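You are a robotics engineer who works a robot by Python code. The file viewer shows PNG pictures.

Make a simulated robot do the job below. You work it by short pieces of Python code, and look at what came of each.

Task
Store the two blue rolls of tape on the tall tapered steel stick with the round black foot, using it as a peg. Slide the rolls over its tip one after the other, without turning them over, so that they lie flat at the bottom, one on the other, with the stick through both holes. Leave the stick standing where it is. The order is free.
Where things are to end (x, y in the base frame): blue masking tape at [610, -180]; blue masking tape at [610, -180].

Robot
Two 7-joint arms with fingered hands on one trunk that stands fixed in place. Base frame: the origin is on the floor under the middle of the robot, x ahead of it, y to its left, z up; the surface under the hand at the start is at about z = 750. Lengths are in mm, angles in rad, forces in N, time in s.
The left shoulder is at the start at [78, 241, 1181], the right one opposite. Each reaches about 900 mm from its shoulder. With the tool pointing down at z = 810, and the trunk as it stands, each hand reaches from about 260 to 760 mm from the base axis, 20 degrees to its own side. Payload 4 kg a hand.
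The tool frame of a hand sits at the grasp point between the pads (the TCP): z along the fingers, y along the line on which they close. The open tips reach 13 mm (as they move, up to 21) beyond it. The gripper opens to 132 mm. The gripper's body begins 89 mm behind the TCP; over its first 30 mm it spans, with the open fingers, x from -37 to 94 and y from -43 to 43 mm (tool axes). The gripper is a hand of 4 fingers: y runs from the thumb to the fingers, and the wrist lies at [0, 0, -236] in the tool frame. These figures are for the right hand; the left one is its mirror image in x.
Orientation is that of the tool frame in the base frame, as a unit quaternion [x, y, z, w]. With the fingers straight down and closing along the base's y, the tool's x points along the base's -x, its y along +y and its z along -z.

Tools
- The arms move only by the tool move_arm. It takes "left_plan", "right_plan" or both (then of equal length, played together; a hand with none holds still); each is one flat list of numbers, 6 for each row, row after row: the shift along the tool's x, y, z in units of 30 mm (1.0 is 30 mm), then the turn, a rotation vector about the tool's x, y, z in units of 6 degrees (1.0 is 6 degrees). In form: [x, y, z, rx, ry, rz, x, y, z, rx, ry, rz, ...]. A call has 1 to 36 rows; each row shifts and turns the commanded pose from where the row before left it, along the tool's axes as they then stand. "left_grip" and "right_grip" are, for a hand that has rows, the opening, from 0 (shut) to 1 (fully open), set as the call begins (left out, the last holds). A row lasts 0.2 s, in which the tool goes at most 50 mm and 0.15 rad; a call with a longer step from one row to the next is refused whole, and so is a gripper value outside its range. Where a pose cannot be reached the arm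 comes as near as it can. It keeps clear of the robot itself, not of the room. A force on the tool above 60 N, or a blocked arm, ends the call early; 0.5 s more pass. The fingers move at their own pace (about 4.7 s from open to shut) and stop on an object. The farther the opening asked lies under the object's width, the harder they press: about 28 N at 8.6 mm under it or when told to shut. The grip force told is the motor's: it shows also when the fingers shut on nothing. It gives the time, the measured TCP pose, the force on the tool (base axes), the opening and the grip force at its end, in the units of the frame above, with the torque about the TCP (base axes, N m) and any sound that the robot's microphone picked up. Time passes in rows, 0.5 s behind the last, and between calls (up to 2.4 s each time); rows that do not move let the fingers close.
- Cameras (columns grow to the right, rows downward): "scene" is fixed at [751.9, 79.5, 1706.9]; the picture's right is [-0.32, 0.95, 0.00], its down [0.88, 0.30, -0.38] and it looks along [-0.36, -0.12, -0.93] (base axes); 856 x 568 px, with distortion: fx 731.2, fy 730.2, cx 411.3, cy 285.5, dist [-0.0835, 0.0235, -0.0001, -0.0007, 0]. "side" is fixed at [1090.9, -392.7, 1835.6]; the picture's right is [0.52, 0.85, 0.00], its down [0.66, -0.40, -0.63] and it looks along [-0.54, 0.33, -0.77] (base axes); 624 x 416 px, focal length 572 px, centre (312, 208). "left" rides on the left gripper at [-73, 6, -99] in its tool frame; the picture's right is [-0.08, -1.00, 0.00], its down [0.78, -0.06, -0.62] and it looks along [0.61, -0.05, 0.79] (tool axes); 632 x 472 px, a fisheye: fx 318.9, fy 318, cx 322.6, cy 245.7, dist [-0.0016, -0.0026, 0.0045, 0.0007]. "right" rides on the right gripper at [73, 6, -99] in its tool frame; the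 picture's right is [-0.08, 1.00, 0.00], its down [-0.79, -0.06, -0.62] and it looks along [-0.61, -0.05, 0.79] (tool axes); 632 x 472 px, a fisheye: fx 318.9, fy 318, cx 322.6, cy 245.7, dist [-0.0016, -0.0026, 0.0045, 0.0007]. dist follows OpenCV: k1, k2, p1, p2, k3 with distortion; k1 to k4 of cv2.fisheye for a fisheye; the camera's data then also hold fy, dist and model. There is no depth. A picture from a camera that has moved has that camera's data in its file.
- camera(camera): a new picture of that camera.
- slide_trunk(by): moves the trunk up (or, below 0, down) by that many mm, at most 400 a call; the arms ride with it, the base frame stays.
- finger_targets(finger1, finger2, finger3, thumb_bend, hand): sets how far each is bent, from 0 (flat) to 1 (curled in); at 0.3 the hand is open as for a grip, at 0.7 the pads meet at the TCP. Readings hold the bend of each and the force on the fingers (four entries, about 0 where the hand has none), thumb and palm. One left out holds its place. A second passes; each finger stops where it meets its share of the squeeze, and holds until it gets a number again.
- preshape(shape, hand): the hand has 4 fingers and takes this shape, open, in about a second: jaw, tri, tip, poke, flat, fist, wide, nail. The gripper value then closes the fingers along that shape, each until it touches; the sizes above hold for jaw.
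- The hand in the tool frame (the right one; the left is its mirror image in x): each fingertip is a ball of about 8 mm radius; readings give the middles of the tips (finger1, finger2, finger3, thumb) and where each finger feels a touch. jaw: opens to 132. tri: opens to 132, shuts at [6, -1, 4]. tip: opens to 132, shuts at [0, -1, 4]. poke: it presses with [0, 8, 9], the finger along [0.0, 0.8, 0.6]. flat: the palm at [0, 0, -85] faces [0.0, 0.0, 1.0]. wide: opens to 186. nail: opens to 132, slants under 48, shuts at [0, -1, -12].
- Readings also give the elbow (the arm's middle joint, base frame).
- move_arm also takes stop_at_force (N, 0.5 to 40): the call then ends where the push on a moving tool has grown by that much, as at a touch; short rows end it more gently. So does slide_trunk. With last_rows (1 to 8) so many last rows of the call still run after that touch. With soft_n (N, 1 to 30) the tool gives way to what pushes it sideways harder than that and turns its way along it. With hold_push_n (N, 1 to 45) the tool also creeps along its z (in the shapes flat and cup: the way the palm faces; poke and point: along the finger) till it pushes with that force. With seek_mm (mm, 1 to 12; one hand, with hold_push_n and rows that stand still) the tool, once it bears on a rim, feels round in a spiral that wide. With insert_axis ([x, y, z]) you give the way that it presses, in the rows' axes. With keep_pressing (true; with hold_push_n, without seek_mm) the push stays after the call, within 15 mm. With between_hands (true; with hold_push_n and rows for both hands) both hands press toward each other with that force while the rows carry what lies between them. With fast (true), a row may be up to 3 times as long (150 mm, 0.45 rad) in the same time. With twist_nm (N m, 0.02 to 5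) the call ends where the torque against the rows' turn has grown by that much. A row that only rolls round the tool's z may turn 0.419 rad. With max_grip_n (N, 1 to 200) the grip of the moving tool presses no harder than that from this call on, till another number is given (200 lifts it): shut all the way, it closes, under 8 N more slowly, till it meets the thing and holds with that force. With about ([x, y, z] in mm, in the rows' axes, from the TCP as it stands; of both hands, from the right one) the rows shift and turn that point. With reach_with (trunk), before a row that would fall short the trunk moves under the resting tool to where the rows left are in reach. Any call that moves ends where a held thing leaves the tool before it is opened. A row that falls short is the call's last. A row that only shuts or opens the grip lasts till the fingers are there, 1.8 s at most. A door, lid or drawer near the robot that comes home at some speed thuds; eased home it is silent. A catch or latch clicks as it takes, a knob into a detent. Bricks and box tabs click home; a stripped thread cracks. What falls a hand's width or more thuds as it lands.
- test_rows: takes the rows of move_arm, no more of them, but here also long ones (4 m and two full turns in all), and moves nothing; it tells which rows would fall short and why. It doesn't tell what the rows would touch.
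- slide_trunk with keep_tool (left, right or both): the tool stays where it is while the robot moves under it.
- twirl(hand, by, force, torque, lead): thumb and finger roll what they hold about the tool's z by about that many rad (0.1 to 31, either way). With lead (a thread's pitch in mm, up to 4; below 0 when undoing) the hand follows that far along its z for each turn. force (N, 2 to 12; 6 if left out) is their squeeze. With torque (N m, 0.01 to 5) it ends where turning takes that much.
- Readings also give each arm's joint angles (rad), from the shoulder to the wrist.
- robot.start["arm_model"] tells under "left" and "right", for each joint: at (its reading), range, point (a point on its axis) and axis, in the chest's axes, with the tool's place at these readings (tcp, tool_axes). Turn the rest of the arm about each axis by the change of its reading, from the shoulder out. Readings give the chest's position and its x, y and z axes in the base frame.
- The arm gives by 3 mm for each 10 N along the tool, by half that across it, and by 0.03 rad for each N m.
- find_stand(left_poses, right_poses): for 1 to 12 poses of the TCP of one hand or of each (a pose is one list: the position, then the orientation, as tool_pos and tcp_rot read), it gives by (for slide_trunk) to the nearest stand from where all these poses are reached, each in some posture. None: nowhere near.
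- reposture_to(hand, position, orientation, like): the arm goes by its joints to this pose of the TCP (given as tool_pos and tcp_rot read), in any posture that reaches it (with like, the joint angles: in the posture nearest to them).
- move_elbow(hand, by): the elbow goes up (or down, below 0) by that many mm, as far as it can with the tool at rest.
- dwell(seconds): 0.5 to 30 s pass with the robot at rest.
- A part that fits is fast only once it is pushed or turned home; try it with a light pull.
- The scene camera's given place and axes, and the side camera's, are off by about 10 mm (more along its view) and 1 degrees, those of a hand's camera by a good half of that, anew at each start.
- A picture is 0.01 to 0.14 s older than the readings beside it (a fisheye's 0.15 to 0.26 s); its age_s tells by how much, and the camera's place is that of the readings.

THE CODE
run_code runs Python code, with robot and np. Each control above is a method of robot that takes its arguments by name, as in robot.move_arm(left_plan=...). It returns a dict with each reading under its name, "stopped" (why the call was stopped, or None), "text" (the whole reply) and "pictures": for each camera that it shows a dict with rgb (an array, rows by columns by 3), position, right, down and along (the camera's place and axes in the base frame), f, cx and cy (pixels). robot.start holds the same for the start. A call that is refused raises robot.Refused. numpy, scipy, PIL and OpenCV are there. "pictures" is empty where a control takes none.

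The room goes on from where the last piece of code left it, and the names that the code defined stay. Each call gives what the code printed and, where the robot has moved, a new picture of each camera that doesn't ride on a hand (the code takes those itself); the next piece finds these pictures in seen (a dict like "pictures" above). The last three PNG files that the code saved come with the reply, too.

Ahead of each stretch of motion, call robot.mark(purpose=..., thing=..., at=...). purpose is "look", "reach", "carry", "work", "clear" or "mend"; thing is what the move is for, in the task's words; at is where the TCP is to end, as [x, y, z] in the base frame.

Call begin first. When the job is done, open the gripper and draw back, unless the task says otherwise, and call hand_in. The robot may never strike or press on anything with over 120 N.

Request:
begin()

```text
The code runs in /workdir/runs/start0.
clock: 0.0
left_tool_pos: [504.5, 237.0, 1129.6]
left_tcp_rot: [0.0, 1.0, 0.0, 0.001]
left_contact_force: [0.1, -0.4, -0.2]
left_ft_torque: [-0.03, 0.0, 0.0]
left_gripper_width: 131.8
left_finger_force: 0.1
left_shape: jaw
left_bend: [0.3, 0.3, 0.3, 0.3]
left_finger forces: [0.0, 0.0, 0.0, 0.0, 0.1, 0.1]
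left_fingertips: [[-22.7, 73.8, 4.3], [0.2, 73.8, 5.1], [23.0, 73.7, 4.9], [0.1, -76.1, 3.3]]
left_joint angles: [2.925, -0.129, -0.101, 1.775, 0.178, -1.059, 1.428]
left_elbow: [215.0, 201.1, 1493.4]
right_tool_pos: [418.6, -191.6, 1184.6]
right_tcp_rot: [0.0, 1.0, 0.0, 0.0]
right_contact_force: [0.3, -0.3, 0.8]
right_ft_torque: [-0.01, 0.03, -0.03]
right_gripper_width: 131.9
right_finger_force: 0.1
right_shape: jaw
right_bend: [0.3, 0.3, 0.3, 0.3]
right_finger forces: [0.1, 0.0, 0.1, 0.0, 0.0, 0.0]
right_fingertips: [[23.3, 73.3, 5.1], [0.2, 74.2, 5.0], [-23.5, 74.4, 5.1], [0.4, -75.1, 4.2]]
right_joint angles: [2.958, 0.555, 0.695, 1.957, 2.519, 1.358, 2.372]
right_elbow: [190.2, -404.0, 1463.8]
trunk travel left (down, up): [-195.0, 156.0]
chest position: [58.2, 0.2, 1182.8]
chest axes: [[0.9942, -0.0002, -0.1074], [0.0002, 1.0, 0.0], [0.1074, 0.0, 0.9942]]
at 0 s; pictures: scene, side
```

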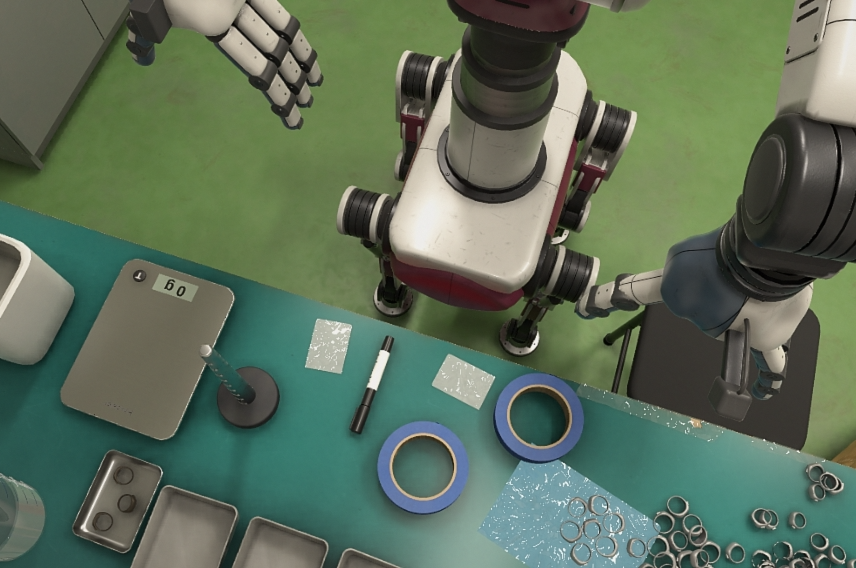

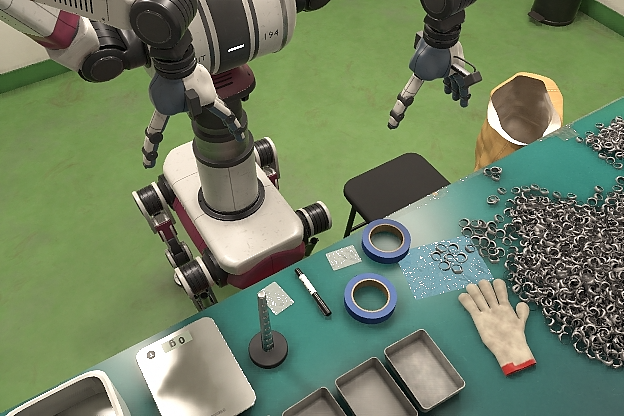

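```python
import cv2, numpy as np
from PIL import Image
print(robot.start.keys())
P=robot.start['pictures']
for k,v in P.items():
    print(k,{a:(b if a!='rgb' else b.shape) for a,b in v.items()})
print(robot.start['arm_model'])
def crop(p,box,s,name):
    im=Image.fromarray(p['rgb']).crop(box); im=im.resize((im.width*s,im.height*s),Image.BICUBIC); im.save(name)
crop(P['scene'],(180,300,620,540),3,'a.png')
crop(P['side'],(220,200,440,380),5,'b.png')
L=robot.camera(camera='left');R=robot.camera(camera='right')
print(L['text'])
Image.fromarray(np.hstack([L['pictures']['left']['rgb'],R['pictures']['right']['rgb']])).save('c.png')
```

```text
dict_keys(['stopped', 'text', 'clock', 'left_tool_pos', 'left_tcp_rot', 'left_contact_force', 'left_ft_torque', 'left_gripper_width', 'left_finger_force', 'left_shape', 'left_bend', 'left_finger forces', 'left_fingertips', 'left_joint angles', 'left_elbow', 'right_tool_pos', 'right_tcp_rot', 'right_contact_force', 'right_ft_torque', 'right_gripper_width', 'right_finger_force', 'right_shape', 'right_bend', 'right_finger forces', 'right_fingertips', 'right_joint angles', 'right_elbow', 'trunk travel left (down, up)', 'chest position', 'chest axes', 'pictures', 'arm_model'])
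scene {'position': array([ 751.9,   79.5, 1706.9]), 'right': array([-0.3219,  0.9468,  0.    ]), 'down': array([ 0.8776,  0.2984, -0.3753]), 'along': array([-0.3553, -0.1208, -0.9269]), 'f': 731.2, 'cx': 411.3, 'cy': 285.5, 'fy': 730.2, 'dist': array([-0.0835,  0.0235, -0.0001, -0.0007,  0.    ]), 'model': 'radial', 'age_s': 0.119, 'rgb': (568, 856, 3)}
right {'position': array([ 345.5, -185.5, 1284.2]), 'right': array([0.0775, 0.997 , 0.0012]), 'down': array([ 0.785 , -0.0617,  0.6164]), 'along': array([ 0.6146, -0.0467, -0.7874]), 'f': 318.9, 'cx': 322.6, 'cy': 245.7, 'fy': 318.0, 'dist': array([-0.0016, -0.0026,  0.0045,  0.0007]), 'model': 'fisheye', 'age_s': 0.197, 'rgb': (472, 632, 3)}
left {'position': array([ 574.5,  241.4, 1228.2]), 'right': array([ 7.590e-02, -9.971e-01,  7.000e-04]), 'down': array([-0.7855, -0.0593,  0.616 ]), 'along': array([-0.6142, -0.0473, -0.7878]), 'f': 318.9, 'cx': 322.6, 'cy': 245.7, 'fy': 318.0, 'dist': array([-0.0016, -0.0026,  0.0045,  0.0007]), 'model': 'fisheye', 'age_s': 0.218, 'rgb': (472, 632, 3)}
side {'position': array([1090.9, -392.7, 1835.6]), 'right': array([0.5207, 0.8538, 0.    ]), 'down': array([ 0.6603, -0.4027, -0.634 ]), 'along': array([-0.5413,  0.3301, -0.7734]), 'f': 571.5, 'cx': 312.0, 'cy': 208.0, 'age_s': 0.065, 'rgb': (416, 624, 3)}
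{'left': {'at': [2.92465, -0.12968, -0.10158, 1.77465, 0.17785, -1.06011, 1.42733], 'range': [[-1.15192, 2.96706], [-0.40143, 2.56563], [-2.56563, 2.56563], [0.03491, 2.51327], [-2.86234, 2.86234], [-2.00713, 2.00713], [-3.00197, 3.00197]], 'point': [[20.0, 170.2, 0.0], [20.0, 241.2, 0.0], [42.0, 227.9, 99.7], [122.9, 199.8, 326.2], [227.6, 209.2, 314.0], [423.9, 236.1, 229.2], [429.8, 236.1, 174.6]], 'axis': [[0.0, -1.0, 0.0], [-0.9765, 0.0, 0.2153], [-0.2135, 0.1294, -0.9683], [-0.0712, 0.9865, 0.1475], [-0.911, -0.1246, 0.3932], [0.142, -0.9897, 0.0154], [-0.1074, 0.0, 0.9942]], 'slides': [False, False, False, False, False, False, False], 'tcp': [449.3, 236.1, -5.7], 'tool_axes': [[-0.9942, 0.0002, -0.1074], [0.0002, 1.0, 0.0], [0.1074, 0.0, -0.9942]]}, 'right': {'at': [2.95763, 0.55467, 0.69516, 1.95617, 2.51781, 1.35856, 2.37278], 'range': [[-1.15192, 2.96706], [-0.40143, 2.56563], [-2.56563, 2.56563], [0.03491, 2.51327], [-2.86234, 2.86234], [-2.00713, 2.00713], [-3.00197, 3.00197]], 'point': [[20.0, -170.2, 0.0], [20.0, -241.2, 0.0], [36.0, -295.4, 86.0], [98.2, -405.4, 292.6], [182.7, -342.8, 304.5], [333.2, -191.4, 275.0], [339.0, -191.4, 220.3]], 'axis': [[0.0, -1.0, 0.0], [0.9831, 0.0, -0.183], [0.1555, -0.5267, 0.8357], [-0.5558, 0.6528, 0.5148], [0.6983, 0.7026, -0.137], [-0.7146, 0.6953, -0.0765], [0.1065, 0.0001, -0.9943]], 'slides': [False, False, False, False, False, False, False], 'tcp': [358.4, -191.4, 40.0], 'tool_axes': [[-0.9943, 0.0, -0.1065], [0.0, 1.0, 0.0001], [0.1065, 0.0001, -0.9943]]}}
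taken
at 0 s; pictures: a.png, b.png, c.png
```

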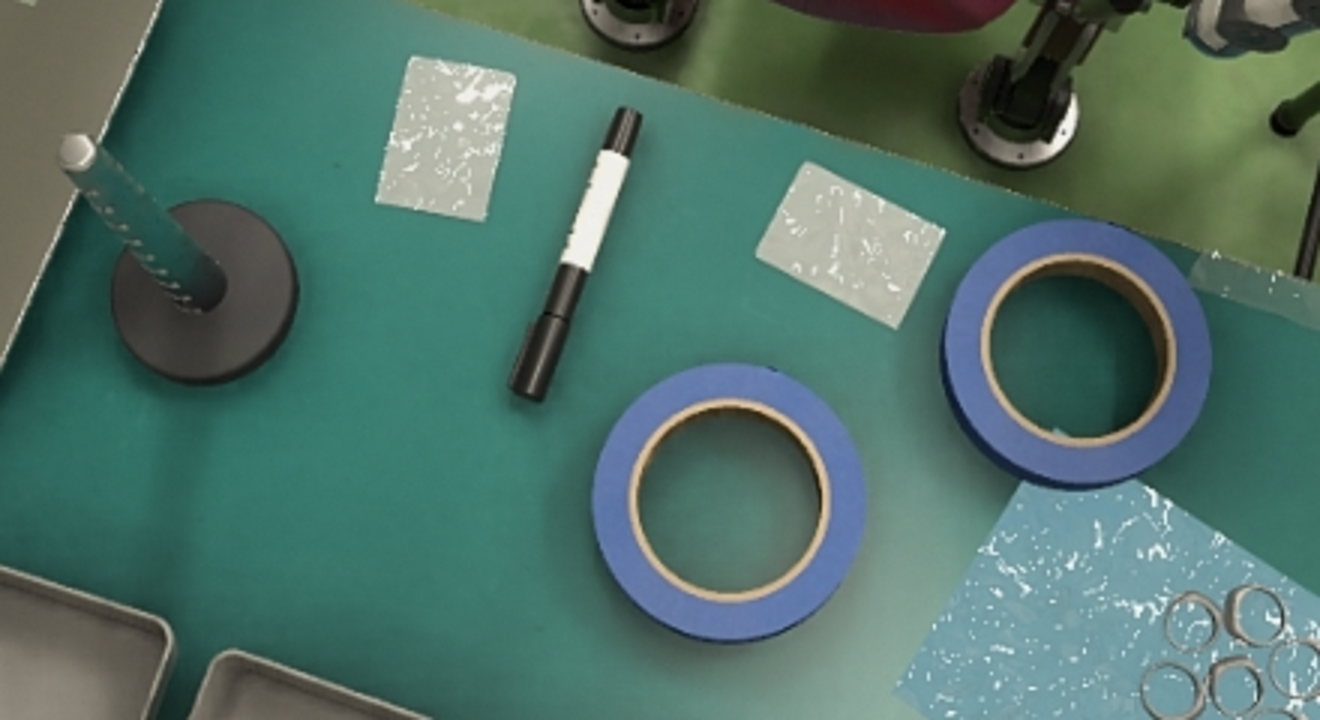

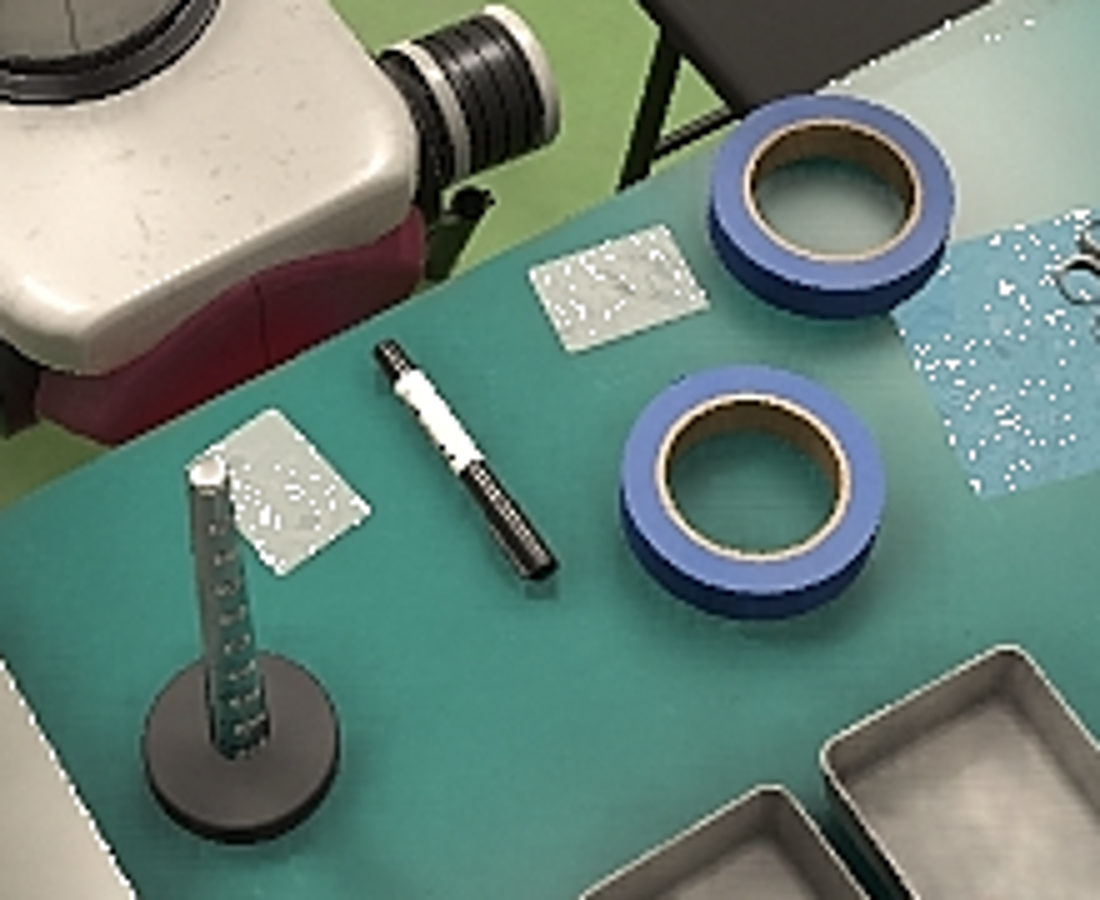

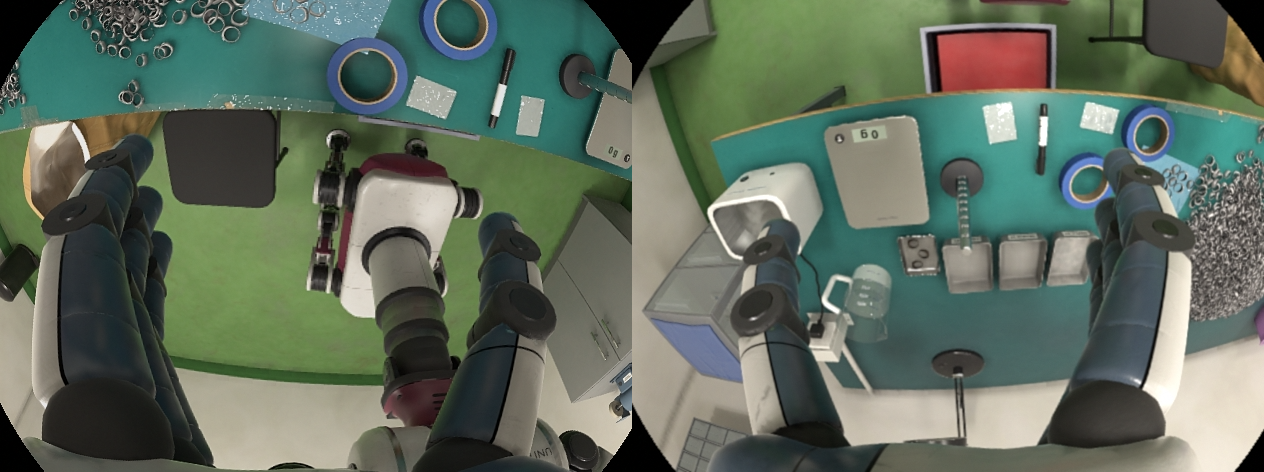

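```python
def proj(p,X):
    X=np.atleast_2d(X).astype(float); d=X-p['position']
    x=d@p['right'];y=d@p['down'];z=d@p['along']
    fy=p.get('fy',p['f']); m=p.get('model')
    if m=='fisheye':
        r=np.hypot(x,y);th=np.arctan2(r,z);k=p['dist']
        td=th*(1+k[0]*th**2+k[1]*th**4+k[2]*th**6+k[3]*th**8)
        a=x/r*td;b=y/r*td
    elif m=='radial':
        k1,k2,p1,p2,k3=p['dist'];u=x/z;v=y/z;r2=u*u+v*v;g=1+k1*r2+k2*r2**2+k3*r2**3
        a=u*g+2*p1*u*v+p2*(r2+2*u*u);b=v*g+p1*(r2+2*v*v)+2*p2*u*v
    else: a=x/z;b=y/z
    return np.c_[p['cx']+p['f']*a,p['cy']+fy*b]
def ray(p,uv):
    uv=np.atleast_2d(uv).astype(float)
    K=np.array([[p['f'],0,p['cx']],[0,p.get('fy',p['f']),p['cy']],[0,0,1]]);m=p.get('model')
    if m=='fisheye':
        a=(uv[:,0]-p['cx'])/K[0,0];b=(uv[:,1]-p['cy'])/K[1,1];td=np.hypot(a,b);th=td.copy();k=p['dist']
        for i in range(20): th=td/(1+k[0]*th**2+k[1]*th**4+k[2]*th**6+k[3]*th**8)
        c=np.c_[a/td*np.sin(th),b/td*np.sin(th),np.cos(th)]
    else:
        n=cv2.undistortPoints(uv.reshape(-1,1,2),K,np.array(p.get('dist',np.zeros(5)))).reshape(-1,2); c=np.c_[n,np.ones(len(n))]
    d=c@np.array([p['right'],p['down'],p['along']]); return d/np.linalg.norm(d,axis=1)[:,None]
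def onz(p,uv,z):
    d=ray(p,uv); t=(z-p['position'][2])/d[:,2]; return p['position']+d*t[:,None]
def tri(obs):
    A=np.zeros((3,3));b=np.zeros(3)
    for p,uv in obs:
        d=ray(p,uv)[0];M=np.eye(3)-np.outer(d,d);A+=M;b+=M@p['position']
    X=np.linalg.solve(A,b); return X,[np.round(proj(p,X)[0]-uv,1) for p,uv in obs]
np.set_printoptions(precision=2,suppress=True)
PL=L['pictures']['left'];PR=R['pictures']['right']
crop(PL,(312,0,632,180),4,'a.png')
crop(PR,(270,80,570,280),4,'b.png')
```

```text
at 0 s; pictures: a.png, b.png
```

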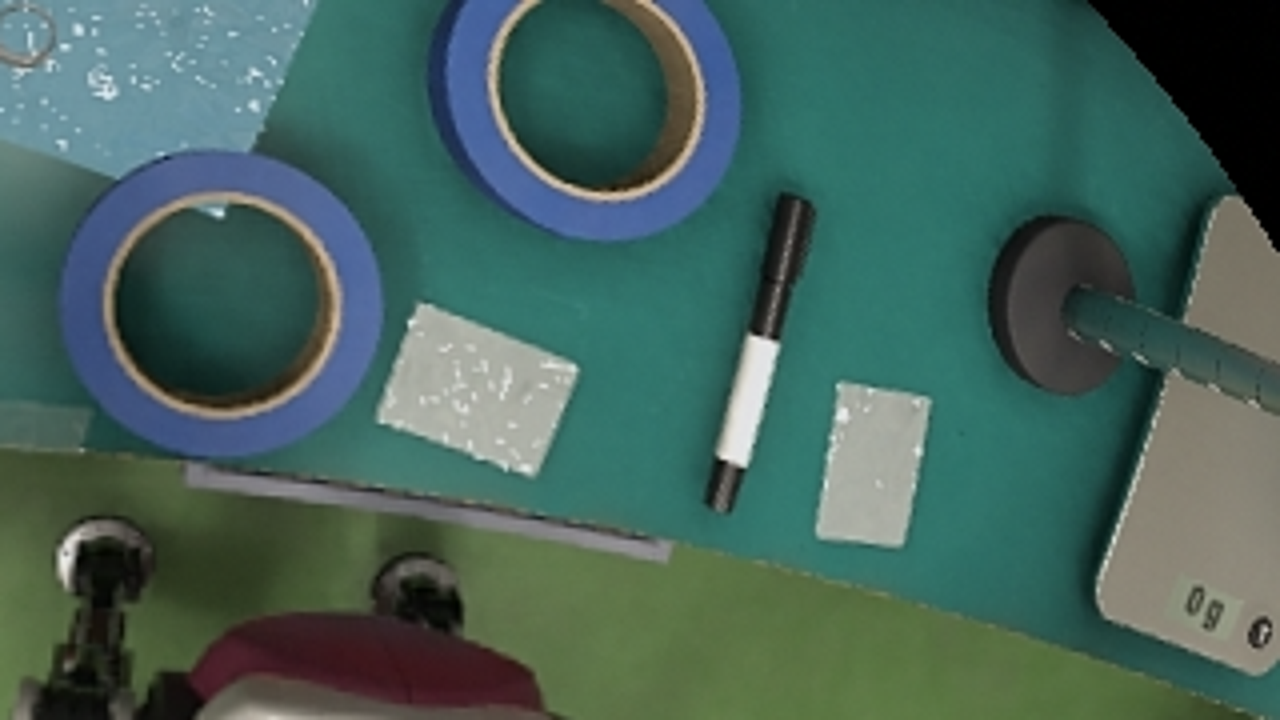

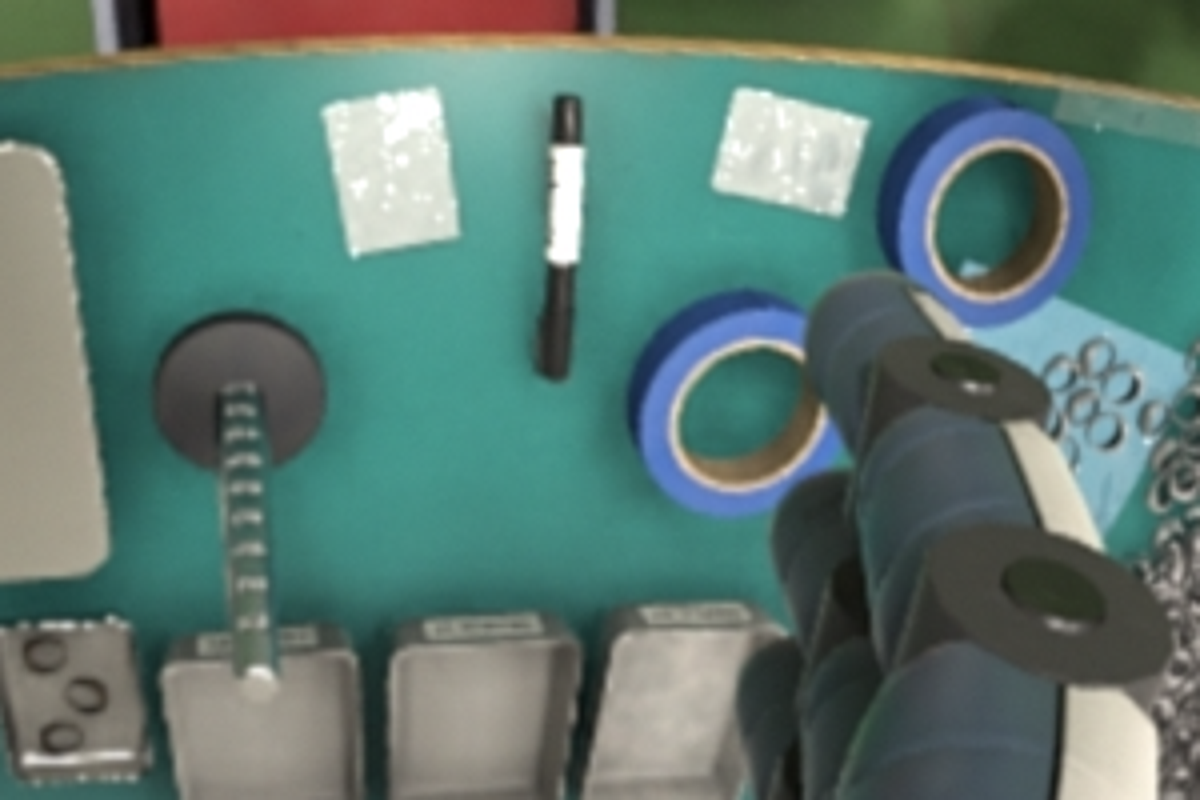

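```python
from scipy.optimize import least_squares
from scipy.spatial.transform import Rotation as Ro
cams={'scene':P['scene'],'side':P['side'],'left':PL,'right':PR}
cr={'scene':(180,300,3),'side':(220,200,5),'left':(312,0,4),'right':(270,80,4)}
O={'A1':dict(scene=(410,56),left=(903,547),right=(321,105)),
'A2':dict(scene=(516,73),side=(273,408),left=(816,540),right=(438,87)),
'A3':dict(scene=(485,221),side=(371,511),left=(838,382),right=(460,236)),
'A4':dict(scene=(376,203),side=(281,575),left=(931,397),right=(352,257)),
'B1':dict(scene=(808,162),side=(528,270),left=(535,477),right=(738,87)),
'B2':dict(scene=(946,230),side=(665,225),left=(376,420),right=(870,119)),
'B3':dict(scene=(897,328),side=(710,303),left=(420,302),right=(842,217)),
'B4':dict(scene=(756,254),side=(570,353),left=(579,368),right=(711,187)),
'tip':dict(scene=(78,152),side=(207,470),right=(259,683)),
'foot':dict(scene=(204,289),side=(241,738),right=(241,395),left=(1070,303)),
'r1':dict(scene=(730,500),side=(753,477),left=(597,90),right=(752,415)),
'r2':dict(scene=(1078,350),side=(832,190),left=(222,305),right=(998,220))}
def unc(c,xy): x0,y0,s=cr[c]; return np.array([x0+(xy[0]+.5)/s-.5,y0+(xy[1]+.5)/s-.5])
OB={k:{c:unc(c,xy) for c,xy in v.items()} for k,v in O.items()}
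X0={}
for k,v in OB.items():
    X0[k],e=tri([(cams[c],uv) for c,uv in v.items()]); print(k,X0[k],e)
def adj(p,d):
    q=dict(p);Rm=Ro.from_rotvec(d[3:]).as_matrix();q['position']=p['position']+d[:3]
    for a in('right','down','along'): q[a]=Rm@p[a]
    return q
cn=list(cams);kn=list(OB)
def res(x):
    r=[];C={c:adj(cams[c],x[6*i:6*i+6]) for i,c in enumerate(cn)}
    for i,c in enumerate(cn):
        s=1 if c in('scene','side') else .55
        r+=list(x[6*i:6*i+3]/(7*s))+list(x[6*i+3:6*i+6]/(0.011*s))
    for j,k in enumerate(kn):
        X=x[25+3*j:28+3*j]
        for c,uv in OB[k].items(): r+=list((proj(C[c],X)[0]-uv)/.5)
        if k[0] in 'AB': r.append((X[2]-x[24])/.5)
    r.append((x[24]-751)/4)
    return np.array(r)
s=least_squares(res,np.r_[np.zeros(24),750,np.concatenate([X0[k] for k in kn])],x_scale='jac')
print(s.cost,s.x[24]);print(s.x[:24].reshape(4,6)*[1,1,1,57.3,57.3,57.3])
for j,k in enumerate(kn): print(k,s.x[25+3*j:28+3*j])
D={c:s.x[6*i:6*i+6] for i,c in enumerate(cn)}
C={c:adj(cams[c],D[c]) for c in cn}
```

```text
A1 [ 473.78 -151.91  747.2 ] [array([1.9, 0.9]), array([-0.6,  1.6]), array([-1.8,  1.8])]
A2 [ 465.69 -104.56  745.62] [array([0.5, 0.8]), array([ 2.2, -0.6]), array([-0.3,  1.8]), array([-3.4,  0.5])]
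A3 [535.66 -93.81 745.05] [array([0.2, 0.2]), array([2.6, 0.2]), array([-0.2,  2.9]), array([-2.5,  0.9])]
A4 [ 543.5  -143.04  747.  ] [array([ 0.6, -0.3]), array([2.6, 0.2]), array([-0.6,  2.4]), array([-2.8,  1.2])]
B1 [463.23  34.1  743.66] [array([-1.3,  0.8]), array([3. , 0.1]), array([0.4, 3.5]), array([-1.9, -0.3])]
B2 [474.58 103.25 743.09] [array([-1.3,  1.5]), array([3.1, 0. ]), array([1. , 4.2]), array([-1.5, -0.4])]
B3 [524.15  94.72 745.06] [array([-1.5,  0.7]), array([3.2, 0.5]), array([0.8, 4.6]), array([-1. ,  0.1])]
B4 [511.7   25.34 743.49] [array([-1.1,  0.8]), array([2.8, 0.2]), array([0.4, 3.6]), array([-1.5, -0. ])]
tip [ 604.73 -196.18  966.54] [array([ 4.5, -2.4]), array([2.2, 0.6]), array([-4.7,  1.8])]
foot [ 606.77 -196.84  759.  ] [array([ 1.4, -0.5]), array([2.4, 0.8]), array([-2.7,  3. ]), array([-1.5,  3.3])]
r1 [620.3   49.5  767.85] [array([-0.7, -1. ]), array([3.5, 0.7]), array([0.3, 4.6]), array([-1.4,  1.1])]
r2 [513.45 171.01 765.77] [array([-2.1,  0.6]), array([3.8, 0.6]), array([1.7, 5.2]), array([-0.6, -0.3])]
17.994596971280853 749.8140491771337
[[ -5.78   4.51 -11.98  -0.14  -0.42  -0.62]
 [  7.67   0.92   3.34   0.2    0.18  -0.66]
 [ -2.49  -1.63  -3.11   0.26   0.07   0.05]
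 [  1.92  -0.01   6.82   0.21  -0.22  -0.  ]]
A1 [ 476.16 -146.1   749.69]
A2 [469.31 -96.83 749.89]
A3 [538.89 -86.57 749.72]
A4 [ 546.25 -135.74  750.  ]
B1 [468.18  40.99 749.74]
B2 [479.77 109.12 749.79]
B3 [528.64 100.55 750.  ]
B4 [515.95  31.94 749.66]
tip [ 608.38 -189.07  970.82]
foot [ 608.64 -189.82  762.12]
r1 [623.83  55.03 772.55]
r2 [518.81 176.08 772.23]
at 0 s; pictures: none, as the robot has not moved
```

```python
def ortho(p,c,z,half=80,s=3,circ=()):
    g=(np.arange(2*half*s)+.5)/s-half
    Y,X=np.meshgrid(c[1]+g,c[0]+g)  # rows: +x down, cols: +y right
    uv=proj(p,np.c_[X.ravel(),Y.ravel(),np.full(X.size,z)]).astype(np.float32)
    im=cv2.remap(p['rgb'],uv[:,0].reshape(X.shape),uv[:,1].reshape(X.shape),cv2.INTER_CUBIC).copy()
    for r in circ:
        for a in np.arange(0,360,6):
            cv2.circle(im,(int(round(half*s+r*s*np.cos(np.radians(a)))),int(round(half*s+r*s*np.sin(np.radians(a))))),1,(255,0,0),-1)
    cv2.drawMarker(im,(half*s,half*s),(255,255,0),cv2.MARKER_CROSS,12,1)
    return im
rows=[]
for c in ('scene','left','right'):
    rows.append(np.hstack([ortho(C[c],(518.8,176.1),773,circ=(38,58)),ortho(C[c],(623.8,55),773,circ=(38,58)),ortho(C[c],(608.6,-189.8),762,circ=(12,40))]))
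Image.fromarray(np.vstack(rows)).save('a.png')
Image.fromarray(ortho(C['scene'],(600,50),750,half=320,s=2)[300:1000]).save('b.png')
crop(P['side'],(120,20,500,180),4,'c.png')
```

```text
at 0 s; pictures: a.png, b.png, c.png
```

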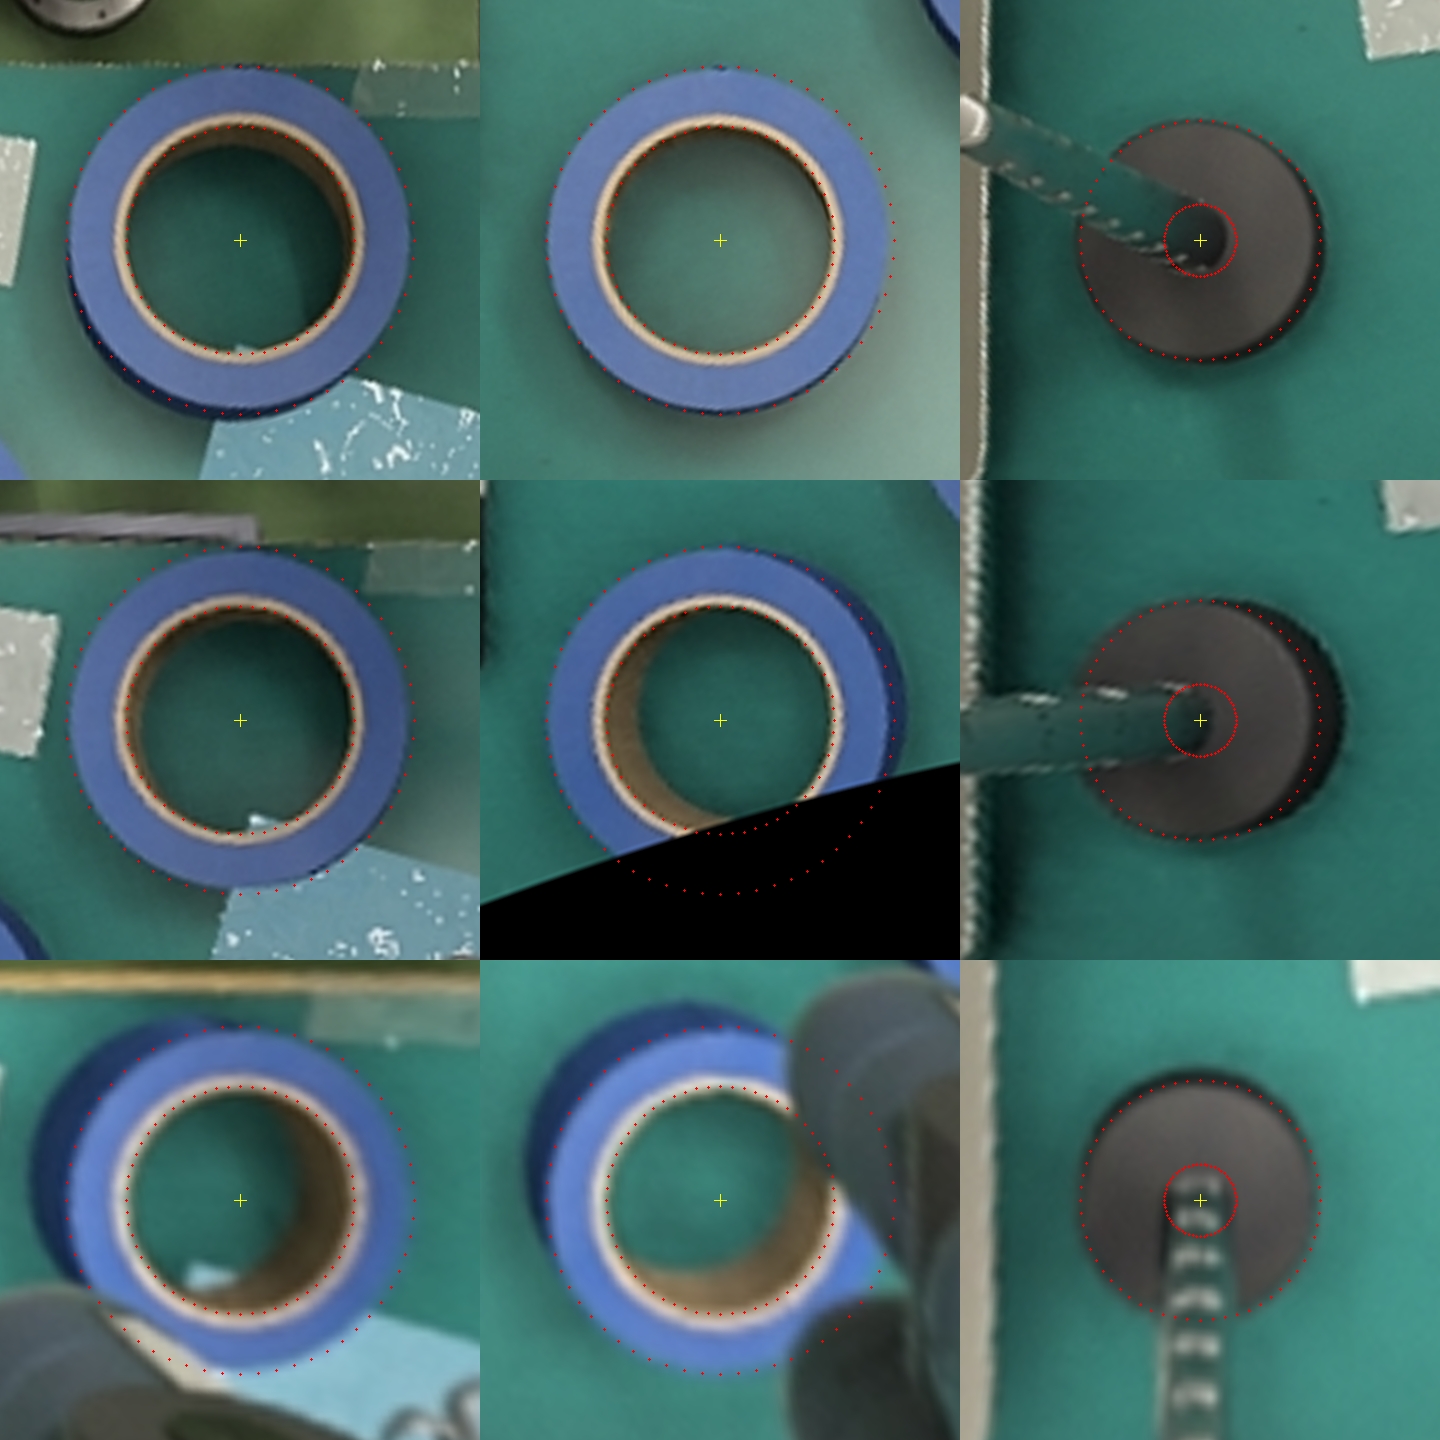

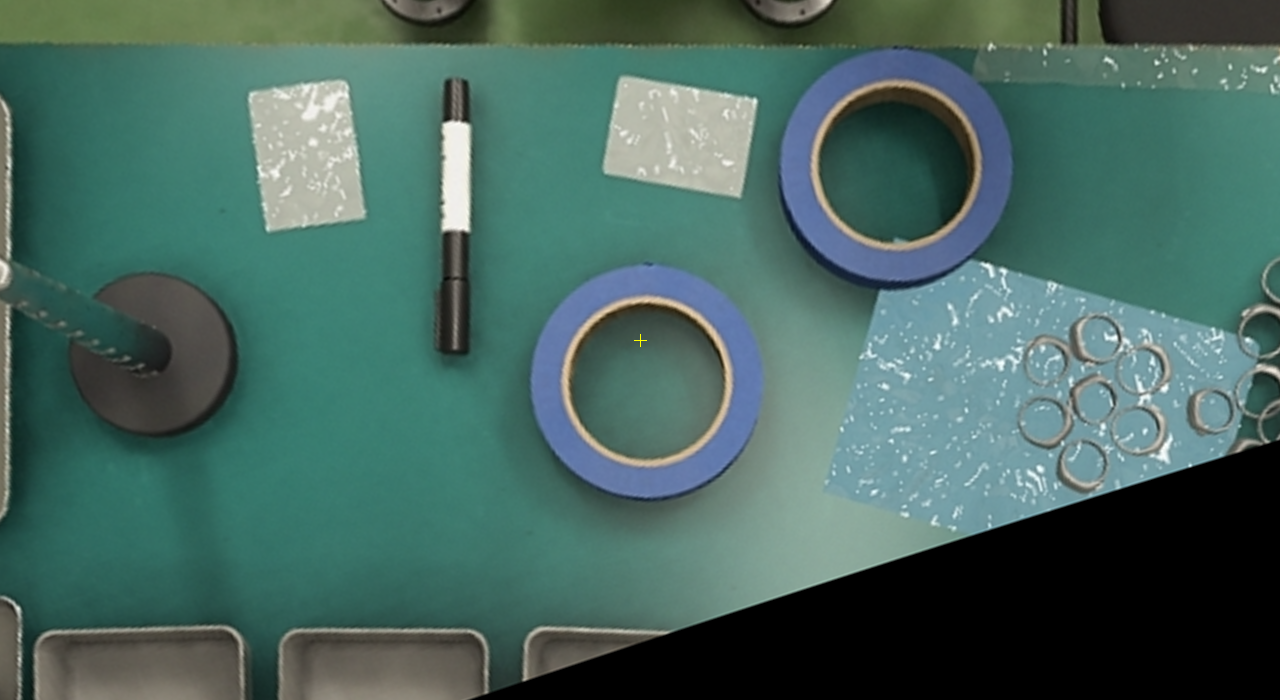

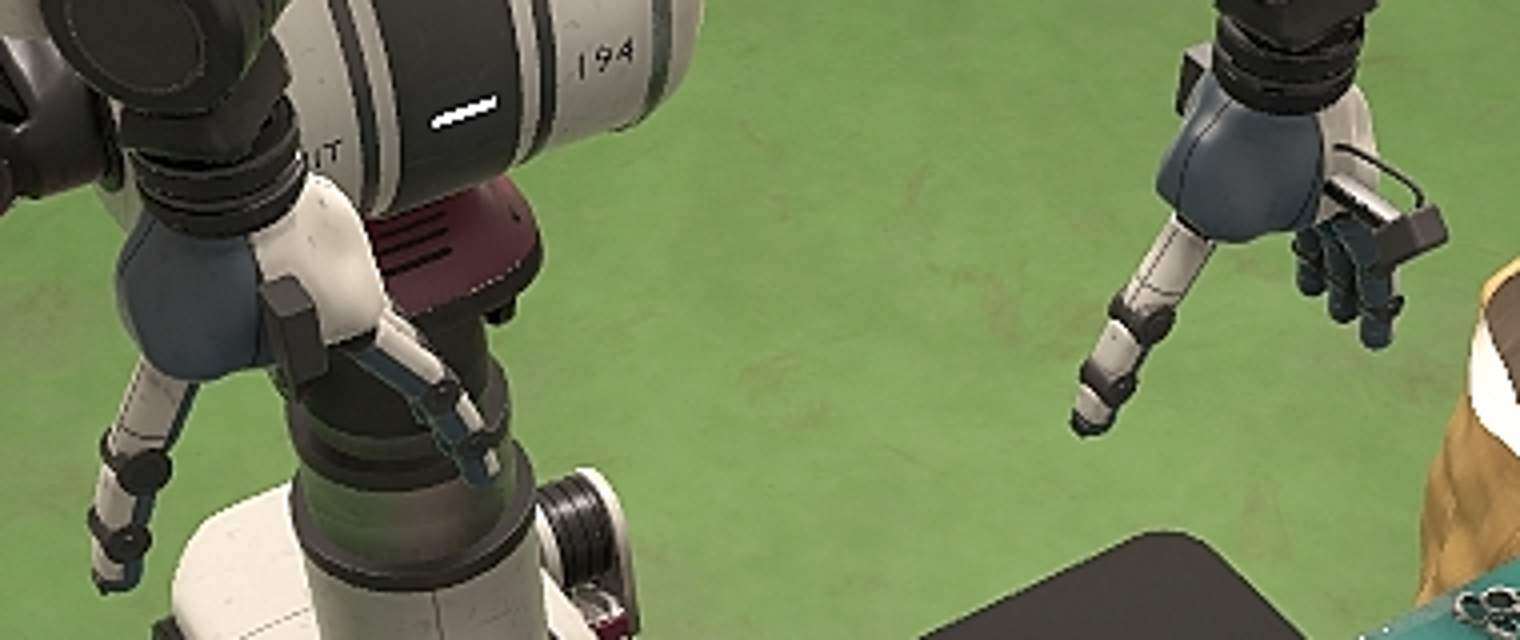

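```python
S=robot.start
def pose(r,h='left'): return np.array(r[h+'_tool_pos'],float),Ro.from_quat(r[h+'_tcp_rot'])
def toolcam(p,r,h='left'):
    t,Rr=pose(r,h);q=dict(p);q['position']=Rr.inv().apply(p['position']-t)
    for a in('right','down','along'): q[a]=Rr.inv().apply(p[a])
    return q
def onx(p,uv,x):
    d=ray(p,uv); t=(x-p['position'][0])/d[:,0]; return p['position']+d*t[:,None]
TC=toolcam(PL,S);TCa=toolcam(C['left'],S)
for T in(TC,TCa):
    print(T['position'])
    print(onx(T,[(526,303),(521,242)],-11),onx(T,[(72,213),(117,157)],-33))
    print(proj(T,S['left_fingertips']))
im=cv2.resize(PL['rgb'],None,fx=2,fy=2,interpolation=cv2.INTER_CUBIC)
def sph(T,c,r):
    c=np.array(c,float);d=c-T['position'];n=np.linalg.norm(d);d/=n;a=np.cross(d,[0,1,0]);a/=np.linalg.norm(a);b=np.cross(d,a)
    t=np.linspace(0,2*np.pi,40);return proj(T,c+r*(np.outer(np.cos(t),a)+np.outer(np.sin(t),b)))
for T,col in((TC,(255,0,0)),(TCa,(255,255,0))):
    for c in S['left_fingertips']:
        for u in sph(T,c,8.3): cv2.circle(im,tuple(np.round(u*2+.5).astype(int).tolist()),1,col,-1)
Image.fromarray(im).save('a.png')
R0=Ro.from_quat([0,1,0,0])
def ori(tilt,yaw=0): return Ro.from_euler('z',yaw,degrees=True)*Ro.from_euler('x',-tilt,degrees=True)*R0
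print(ori(15).as_matrix())
def rows_from(p0,R_0,poses):
    out=[];p,Rr=np.array(p0,float),R_0
    for q,Rq in poses:
        out+=list(Rr.inv().apply(np.array(q)-p)/30)+list((Rr.inv()*Rq).as_rotvec()/np.radians(6));p,Rr=np.array(q,float),Rq
    return [float(v) for v in out]
p0,r0=pose(S)
for tl in (15,22):
  W=[((519,222,830),ori(tl)),((519,222,775),ori(tl)),((540,150,1020),ori(tl)),((609,-140,1020),ori(tl)),((609,-140,787),ori(tl)),((624,101,850),ori(tl)),((624,101,775),ori(tl))]
  print(robot.test_rows(left_plan=rows_from(p0,r0,W))['text'])
```

```text
[-70.2    4.4  -98.46]
[[-11.   -61.69 -45.  ]
 [-11.   -77.53 -13.07]] [[-33.    65.34 -43.6 ]
 [-33.    72.14  -8.4 ]]
[[135.37 167.99]
 [147.63 215.62]
 [159.24 256.71]
 [492.22 239.06]]
[-67.7    2.77 -95.36]
[[-11.   -60.35 -43.93]
 [-11.   -75.36 -13.31]] [[-33.    59.63 -44.63]
 [-33.    66.03 -12.02]]
[[128.22 164.88]
 [141.14 213.74]
 [153.4  255.82]
 [495.02 238.92]]
[[-1.    0.    0.  ]
 [ 0.    0.97 -0.26]
 [-0.   -0.26 -0.97]]
every row is in reach
left fingertips at the last pose, as now bent (base frame): [[646.0, 170.0, 751.0], [623.0, 170.0, 751.0], [600.0, 170.0, 751.0], [623.0, 26.0, 790.0]]
every row is in reach
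left fingertips at the last pose, as now bent (base frame): [[646.0, 167.0, 742.0], [623.0, 167.0, 742.0], [600.0, 167.0, 742.0], [623.0, 28.0, 799.0]]
at 0 s; pictures: scene, side, a.png
```

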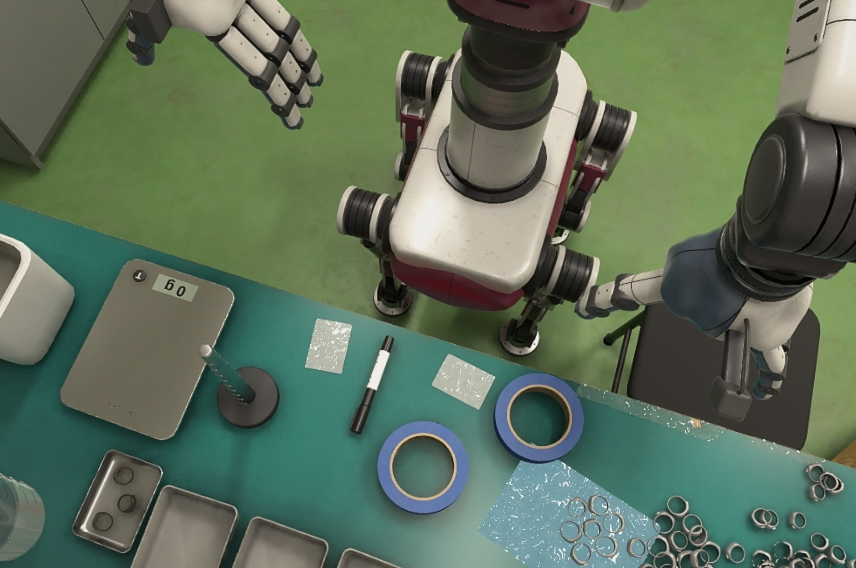

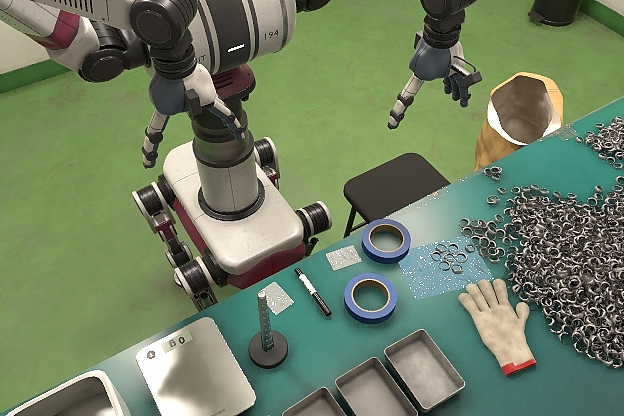

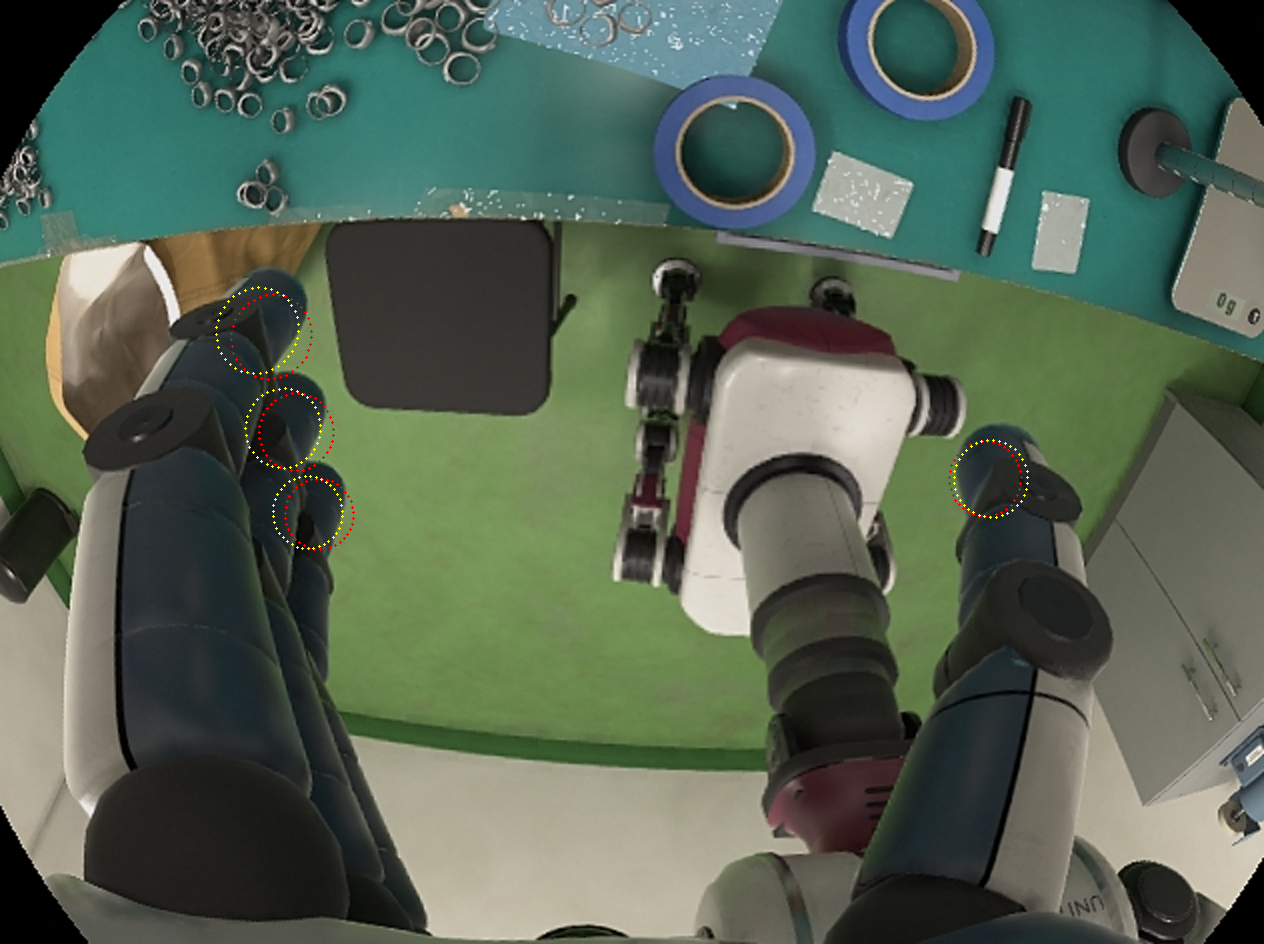

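```python
from scipy.spatial.transform import Slerp
def oriR(phi,psi): return Ro.from_euler('z',psi,degrees=True)*Ro.from_euler('y',-phi,degrees=True)*R0
G=oriR(40,35);print(G.as_matrix())
def bez(ctrl,n,Ra,Rb,ease=True):
    ctrl=np.array(ctrl,float);t=np.linspace(0,1,400);pts=np.repeat(ctrl[None],400,0)
    while pts.shape[1]>1: pts=pts[:,:-1]*(1-t)[:,None,None]+pts[:,1:]*t[:,None,None]
    pts=pts[:,0];sl=np.r_[0,np.cumsum(np.linalg.norm(np.diff(pts,axis=0),axis=1))]
    v=np.minimum(1,np.minimum(np.arange(n)+.7,n-np.arange(n)-.3)/max(1,n/4)) if ease else np.ones(n)
    u=np.clip(np.cumsum(v)/v.sum(),0,1);sp=Slerp([0,1],Ro.concatenate([Ra,Rb]))
    return [(np.array([np.interp(a*sl[-1],sl,pts[:,i]) for i in range(3)]),sp(a)) for a in u]
fw=np.array([np.cos(np.radians(35)),np.sin(np.radians(35)),0]);ez=np.array([0,0,1.])
p0,r0=pose(S,'right')
g2=np.array([518,175.5,769.])-2*fw; pre=g2-35*fw+75*ez
W=bez([p0,(440,20,1000),pre],18,r0,G)
print(robot.test_rows(right_plan=rows_from(p0,r0,W))['text'])
W=bez([p0,(440,20,1000),pre],8,r0,G)+[(g2,G),(g2+60*ez,G),((570,0,1000),G),((607,-190,1020),G),((607,-190,900),G),((607,-190,781),G),((540,-230,860),G),((560,-50,870),G),((622,54,769),G),((622,54,900),G),((607,-190,1020),G),((607,-190,805),G)]
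print(robot.test_rows(right_plan=rows_from(p0,r0,W))['text'])
# scale corner
print(tri([(C['scene'],(167,438)),(C['side'],(255,400)),(C['right'],(294.5,222.5))]))
```

```text
[[-0.63 -0.57  0.53]
 [-0.44  0.82  0.37]
 [-0.64  0.   -0.77]]
every row is in reach
right fingertips at the last pose, as now bent (base frame): [[433.0, 207.0, 826.0], [447.0, 217.0, 840.0], [462.0, 227.0, 855.0], [532.0, 94.0, 841.0]]
every row is in reach
right fingertips at the last pose, as now bent (base frame): [[552.0, -137.0, 786.0], [567.0, -127.0, 801.0], [581.0, -117.0, 816.0], [652.0, -250.0, 802.0]]
(array([ 693.54, -264.85,  771.09]), [array([-0.2,  0.3]), array([-0.2, -0.1]), array([ 0.2, -0.1])])
at 0 s; pictures: scene, side
```

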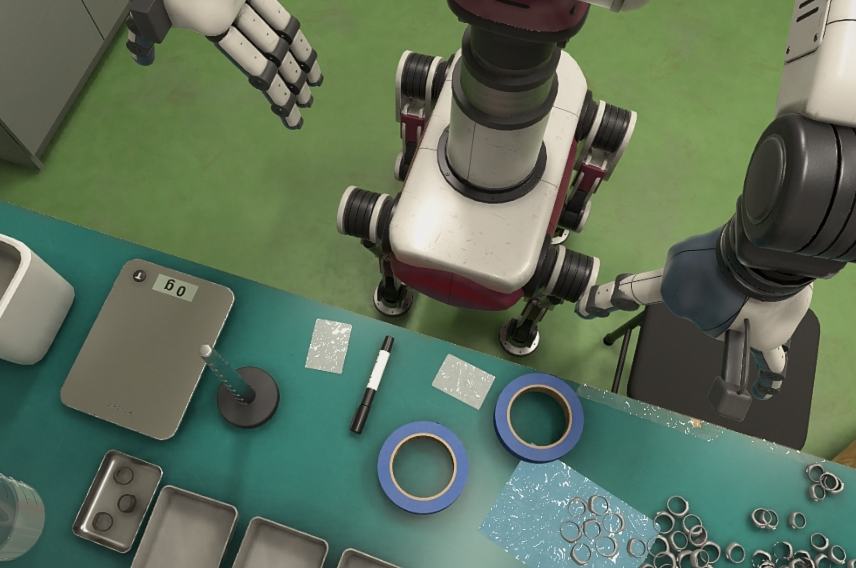

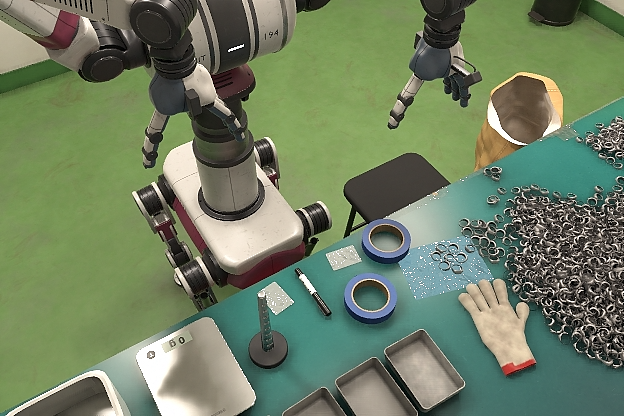

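```python
PSI=48;G=oriR(40,PSI)
fw=np.array([np.cos(np.radians(PSI)),np.sin(np.radians(PSI)),0]);lat=np.cross(ez,fw)
g2=np.array([518,175.5,769.])-2*fw; pre=g2-30*fw+60*ez
W=bez([p0,(440,20,1000),pre],8,r0,G)+[(g2,G),(g2+60*ez,G),((570,0,1000),G),((607,-190,1020),G),((607,-190,900),G),((607,-190,781),G),((540,-250,860),G),((560,-50,870),G),((622,54,769),G),((622,54,900),G),((607,-190,1020),G),((607,-190,805),G)]
t=robot.test_rows(right_plan=rows_from(p0,r0,W))['text'];print(t)
def show(r,h='right'):
    print('stopped',r['stopped'],'clock',r['clock'])
    for k in('tool_pos','tcp_rot','contact_force','ft_torque','gripper_width','finger_force','finger forces','fingertips','joint angles','elbow'): print(' ',k,r.get(h+'_'+k))
    p,Rr=pose(r,h);print('  tips base',(p+Rr.apply(r[h+'_fingertips'])).round(1).tolist())
    print('  ',[l for l in r['text'].split('\n') if 'touch' in l or 'sound' in l or 'chest pos' in l or 'left_tool_pos' in l])
if t.startswith('every row'):
    robot.mark(purpose='reach',thing='blue masking tape',at=g2.round().tolist())
    r=robot.preshape(shape='tip',hand='right');show(r)
    p0,r0=pose(r,'right')
    r=robot.move_arm(right_plan=rows_from(p0,r0,bez([p0,(440,40,1000),pre],18,r0,G)),right_grip=1.0);show(r)
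    H1=robot.camera(camera='right');HL1=robot.camera(camera='left')
    crop(H1['pictures']['right'],(0,0,632,472),2,'a.png');crop(HL1['pictures']['left'],(232,0,632,300),3,'b.png')
```

```text
every row is in reach
right fingertips at the last pose, as now bent (base frame): [[542.0, -151.0, 786.0], [554.0, -138.0, 801.0], [566.0, -125.0, 816.0], [664.0, -238.0, 802.0]]
stopped None clock 0.9
  tool_pos [418.7, -191.5, 1184.6]
  tcp_rot [0.0, 1.0, 0.0, 0.0]
  contact_force [-0.1, 0.5, 0.4]
  ft_torque [0.04, -0.01, 0.01]
  gripper_width 132.0
  finger_force 0.1
  finger forces [0.0, 0.0, 0.0, 0.0, 0.1, 0.1]
  fingertips [[22.8, 95.8, -6.8], [0.2, 74.2, 5.0], [-23.0, 95.7, -7.2], [0.6, -75.7, 4.1]]
  joint angles [2.958, 0.555, 0.695, 1.957, 2.519, 1.358, 2.372]
  elbow [190.2, -404.0, 1463.8]
  tips base [[395.9, -95.7, 1191.4], [418.5, -117.3, 1179.6], [441.7, -95.8, 1191.8], [418.1, -267.2, 1180.5]]
   ['left_tool_pos: [504.5, 237.1, 1129.6]', 'chest position: [58.2, 0.2, 1182.8]']
stopped None clock 5.6
  tool_pos [496.6, 152.1, 828.9]
  tcp_rot [-0.382, 0.858, 0.139, 0.314]
  contact_force [0.5, 0.8, -0.3]
  ft_torque [-0.01, 0.0, -0.02]
  gripper_width 131.9
  finger_force 0.1
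  finger forces [0.0, 0.0, 0.1, 0.1, 0.1, 0.0]
  fingertips [[22.7, 101.6, -12.3], [0.2, 74.2, 5.0], [-23.4, 101.7, -12.0], [0.6, -75.7, 4.1]]
  joint angles [1.428, 0.168, 1.314, 1.81, 0.606, 0.963, 2.717]
  elbow [411.1, -266.8, 1090.4]
  tips base [[404.2, 201.3, 823.5], [443.5, 204.1, 824.8], [427.8, 227.7, 853.0], [554.3, 103.0, 825.5]]
   ['left_tool_pos: [504.6, 236.9, 1129.6]', 'chest position: [58.2, 0.2, 1183.1]']
at 6 s; pictures: scene, side, a.png, b.png
```

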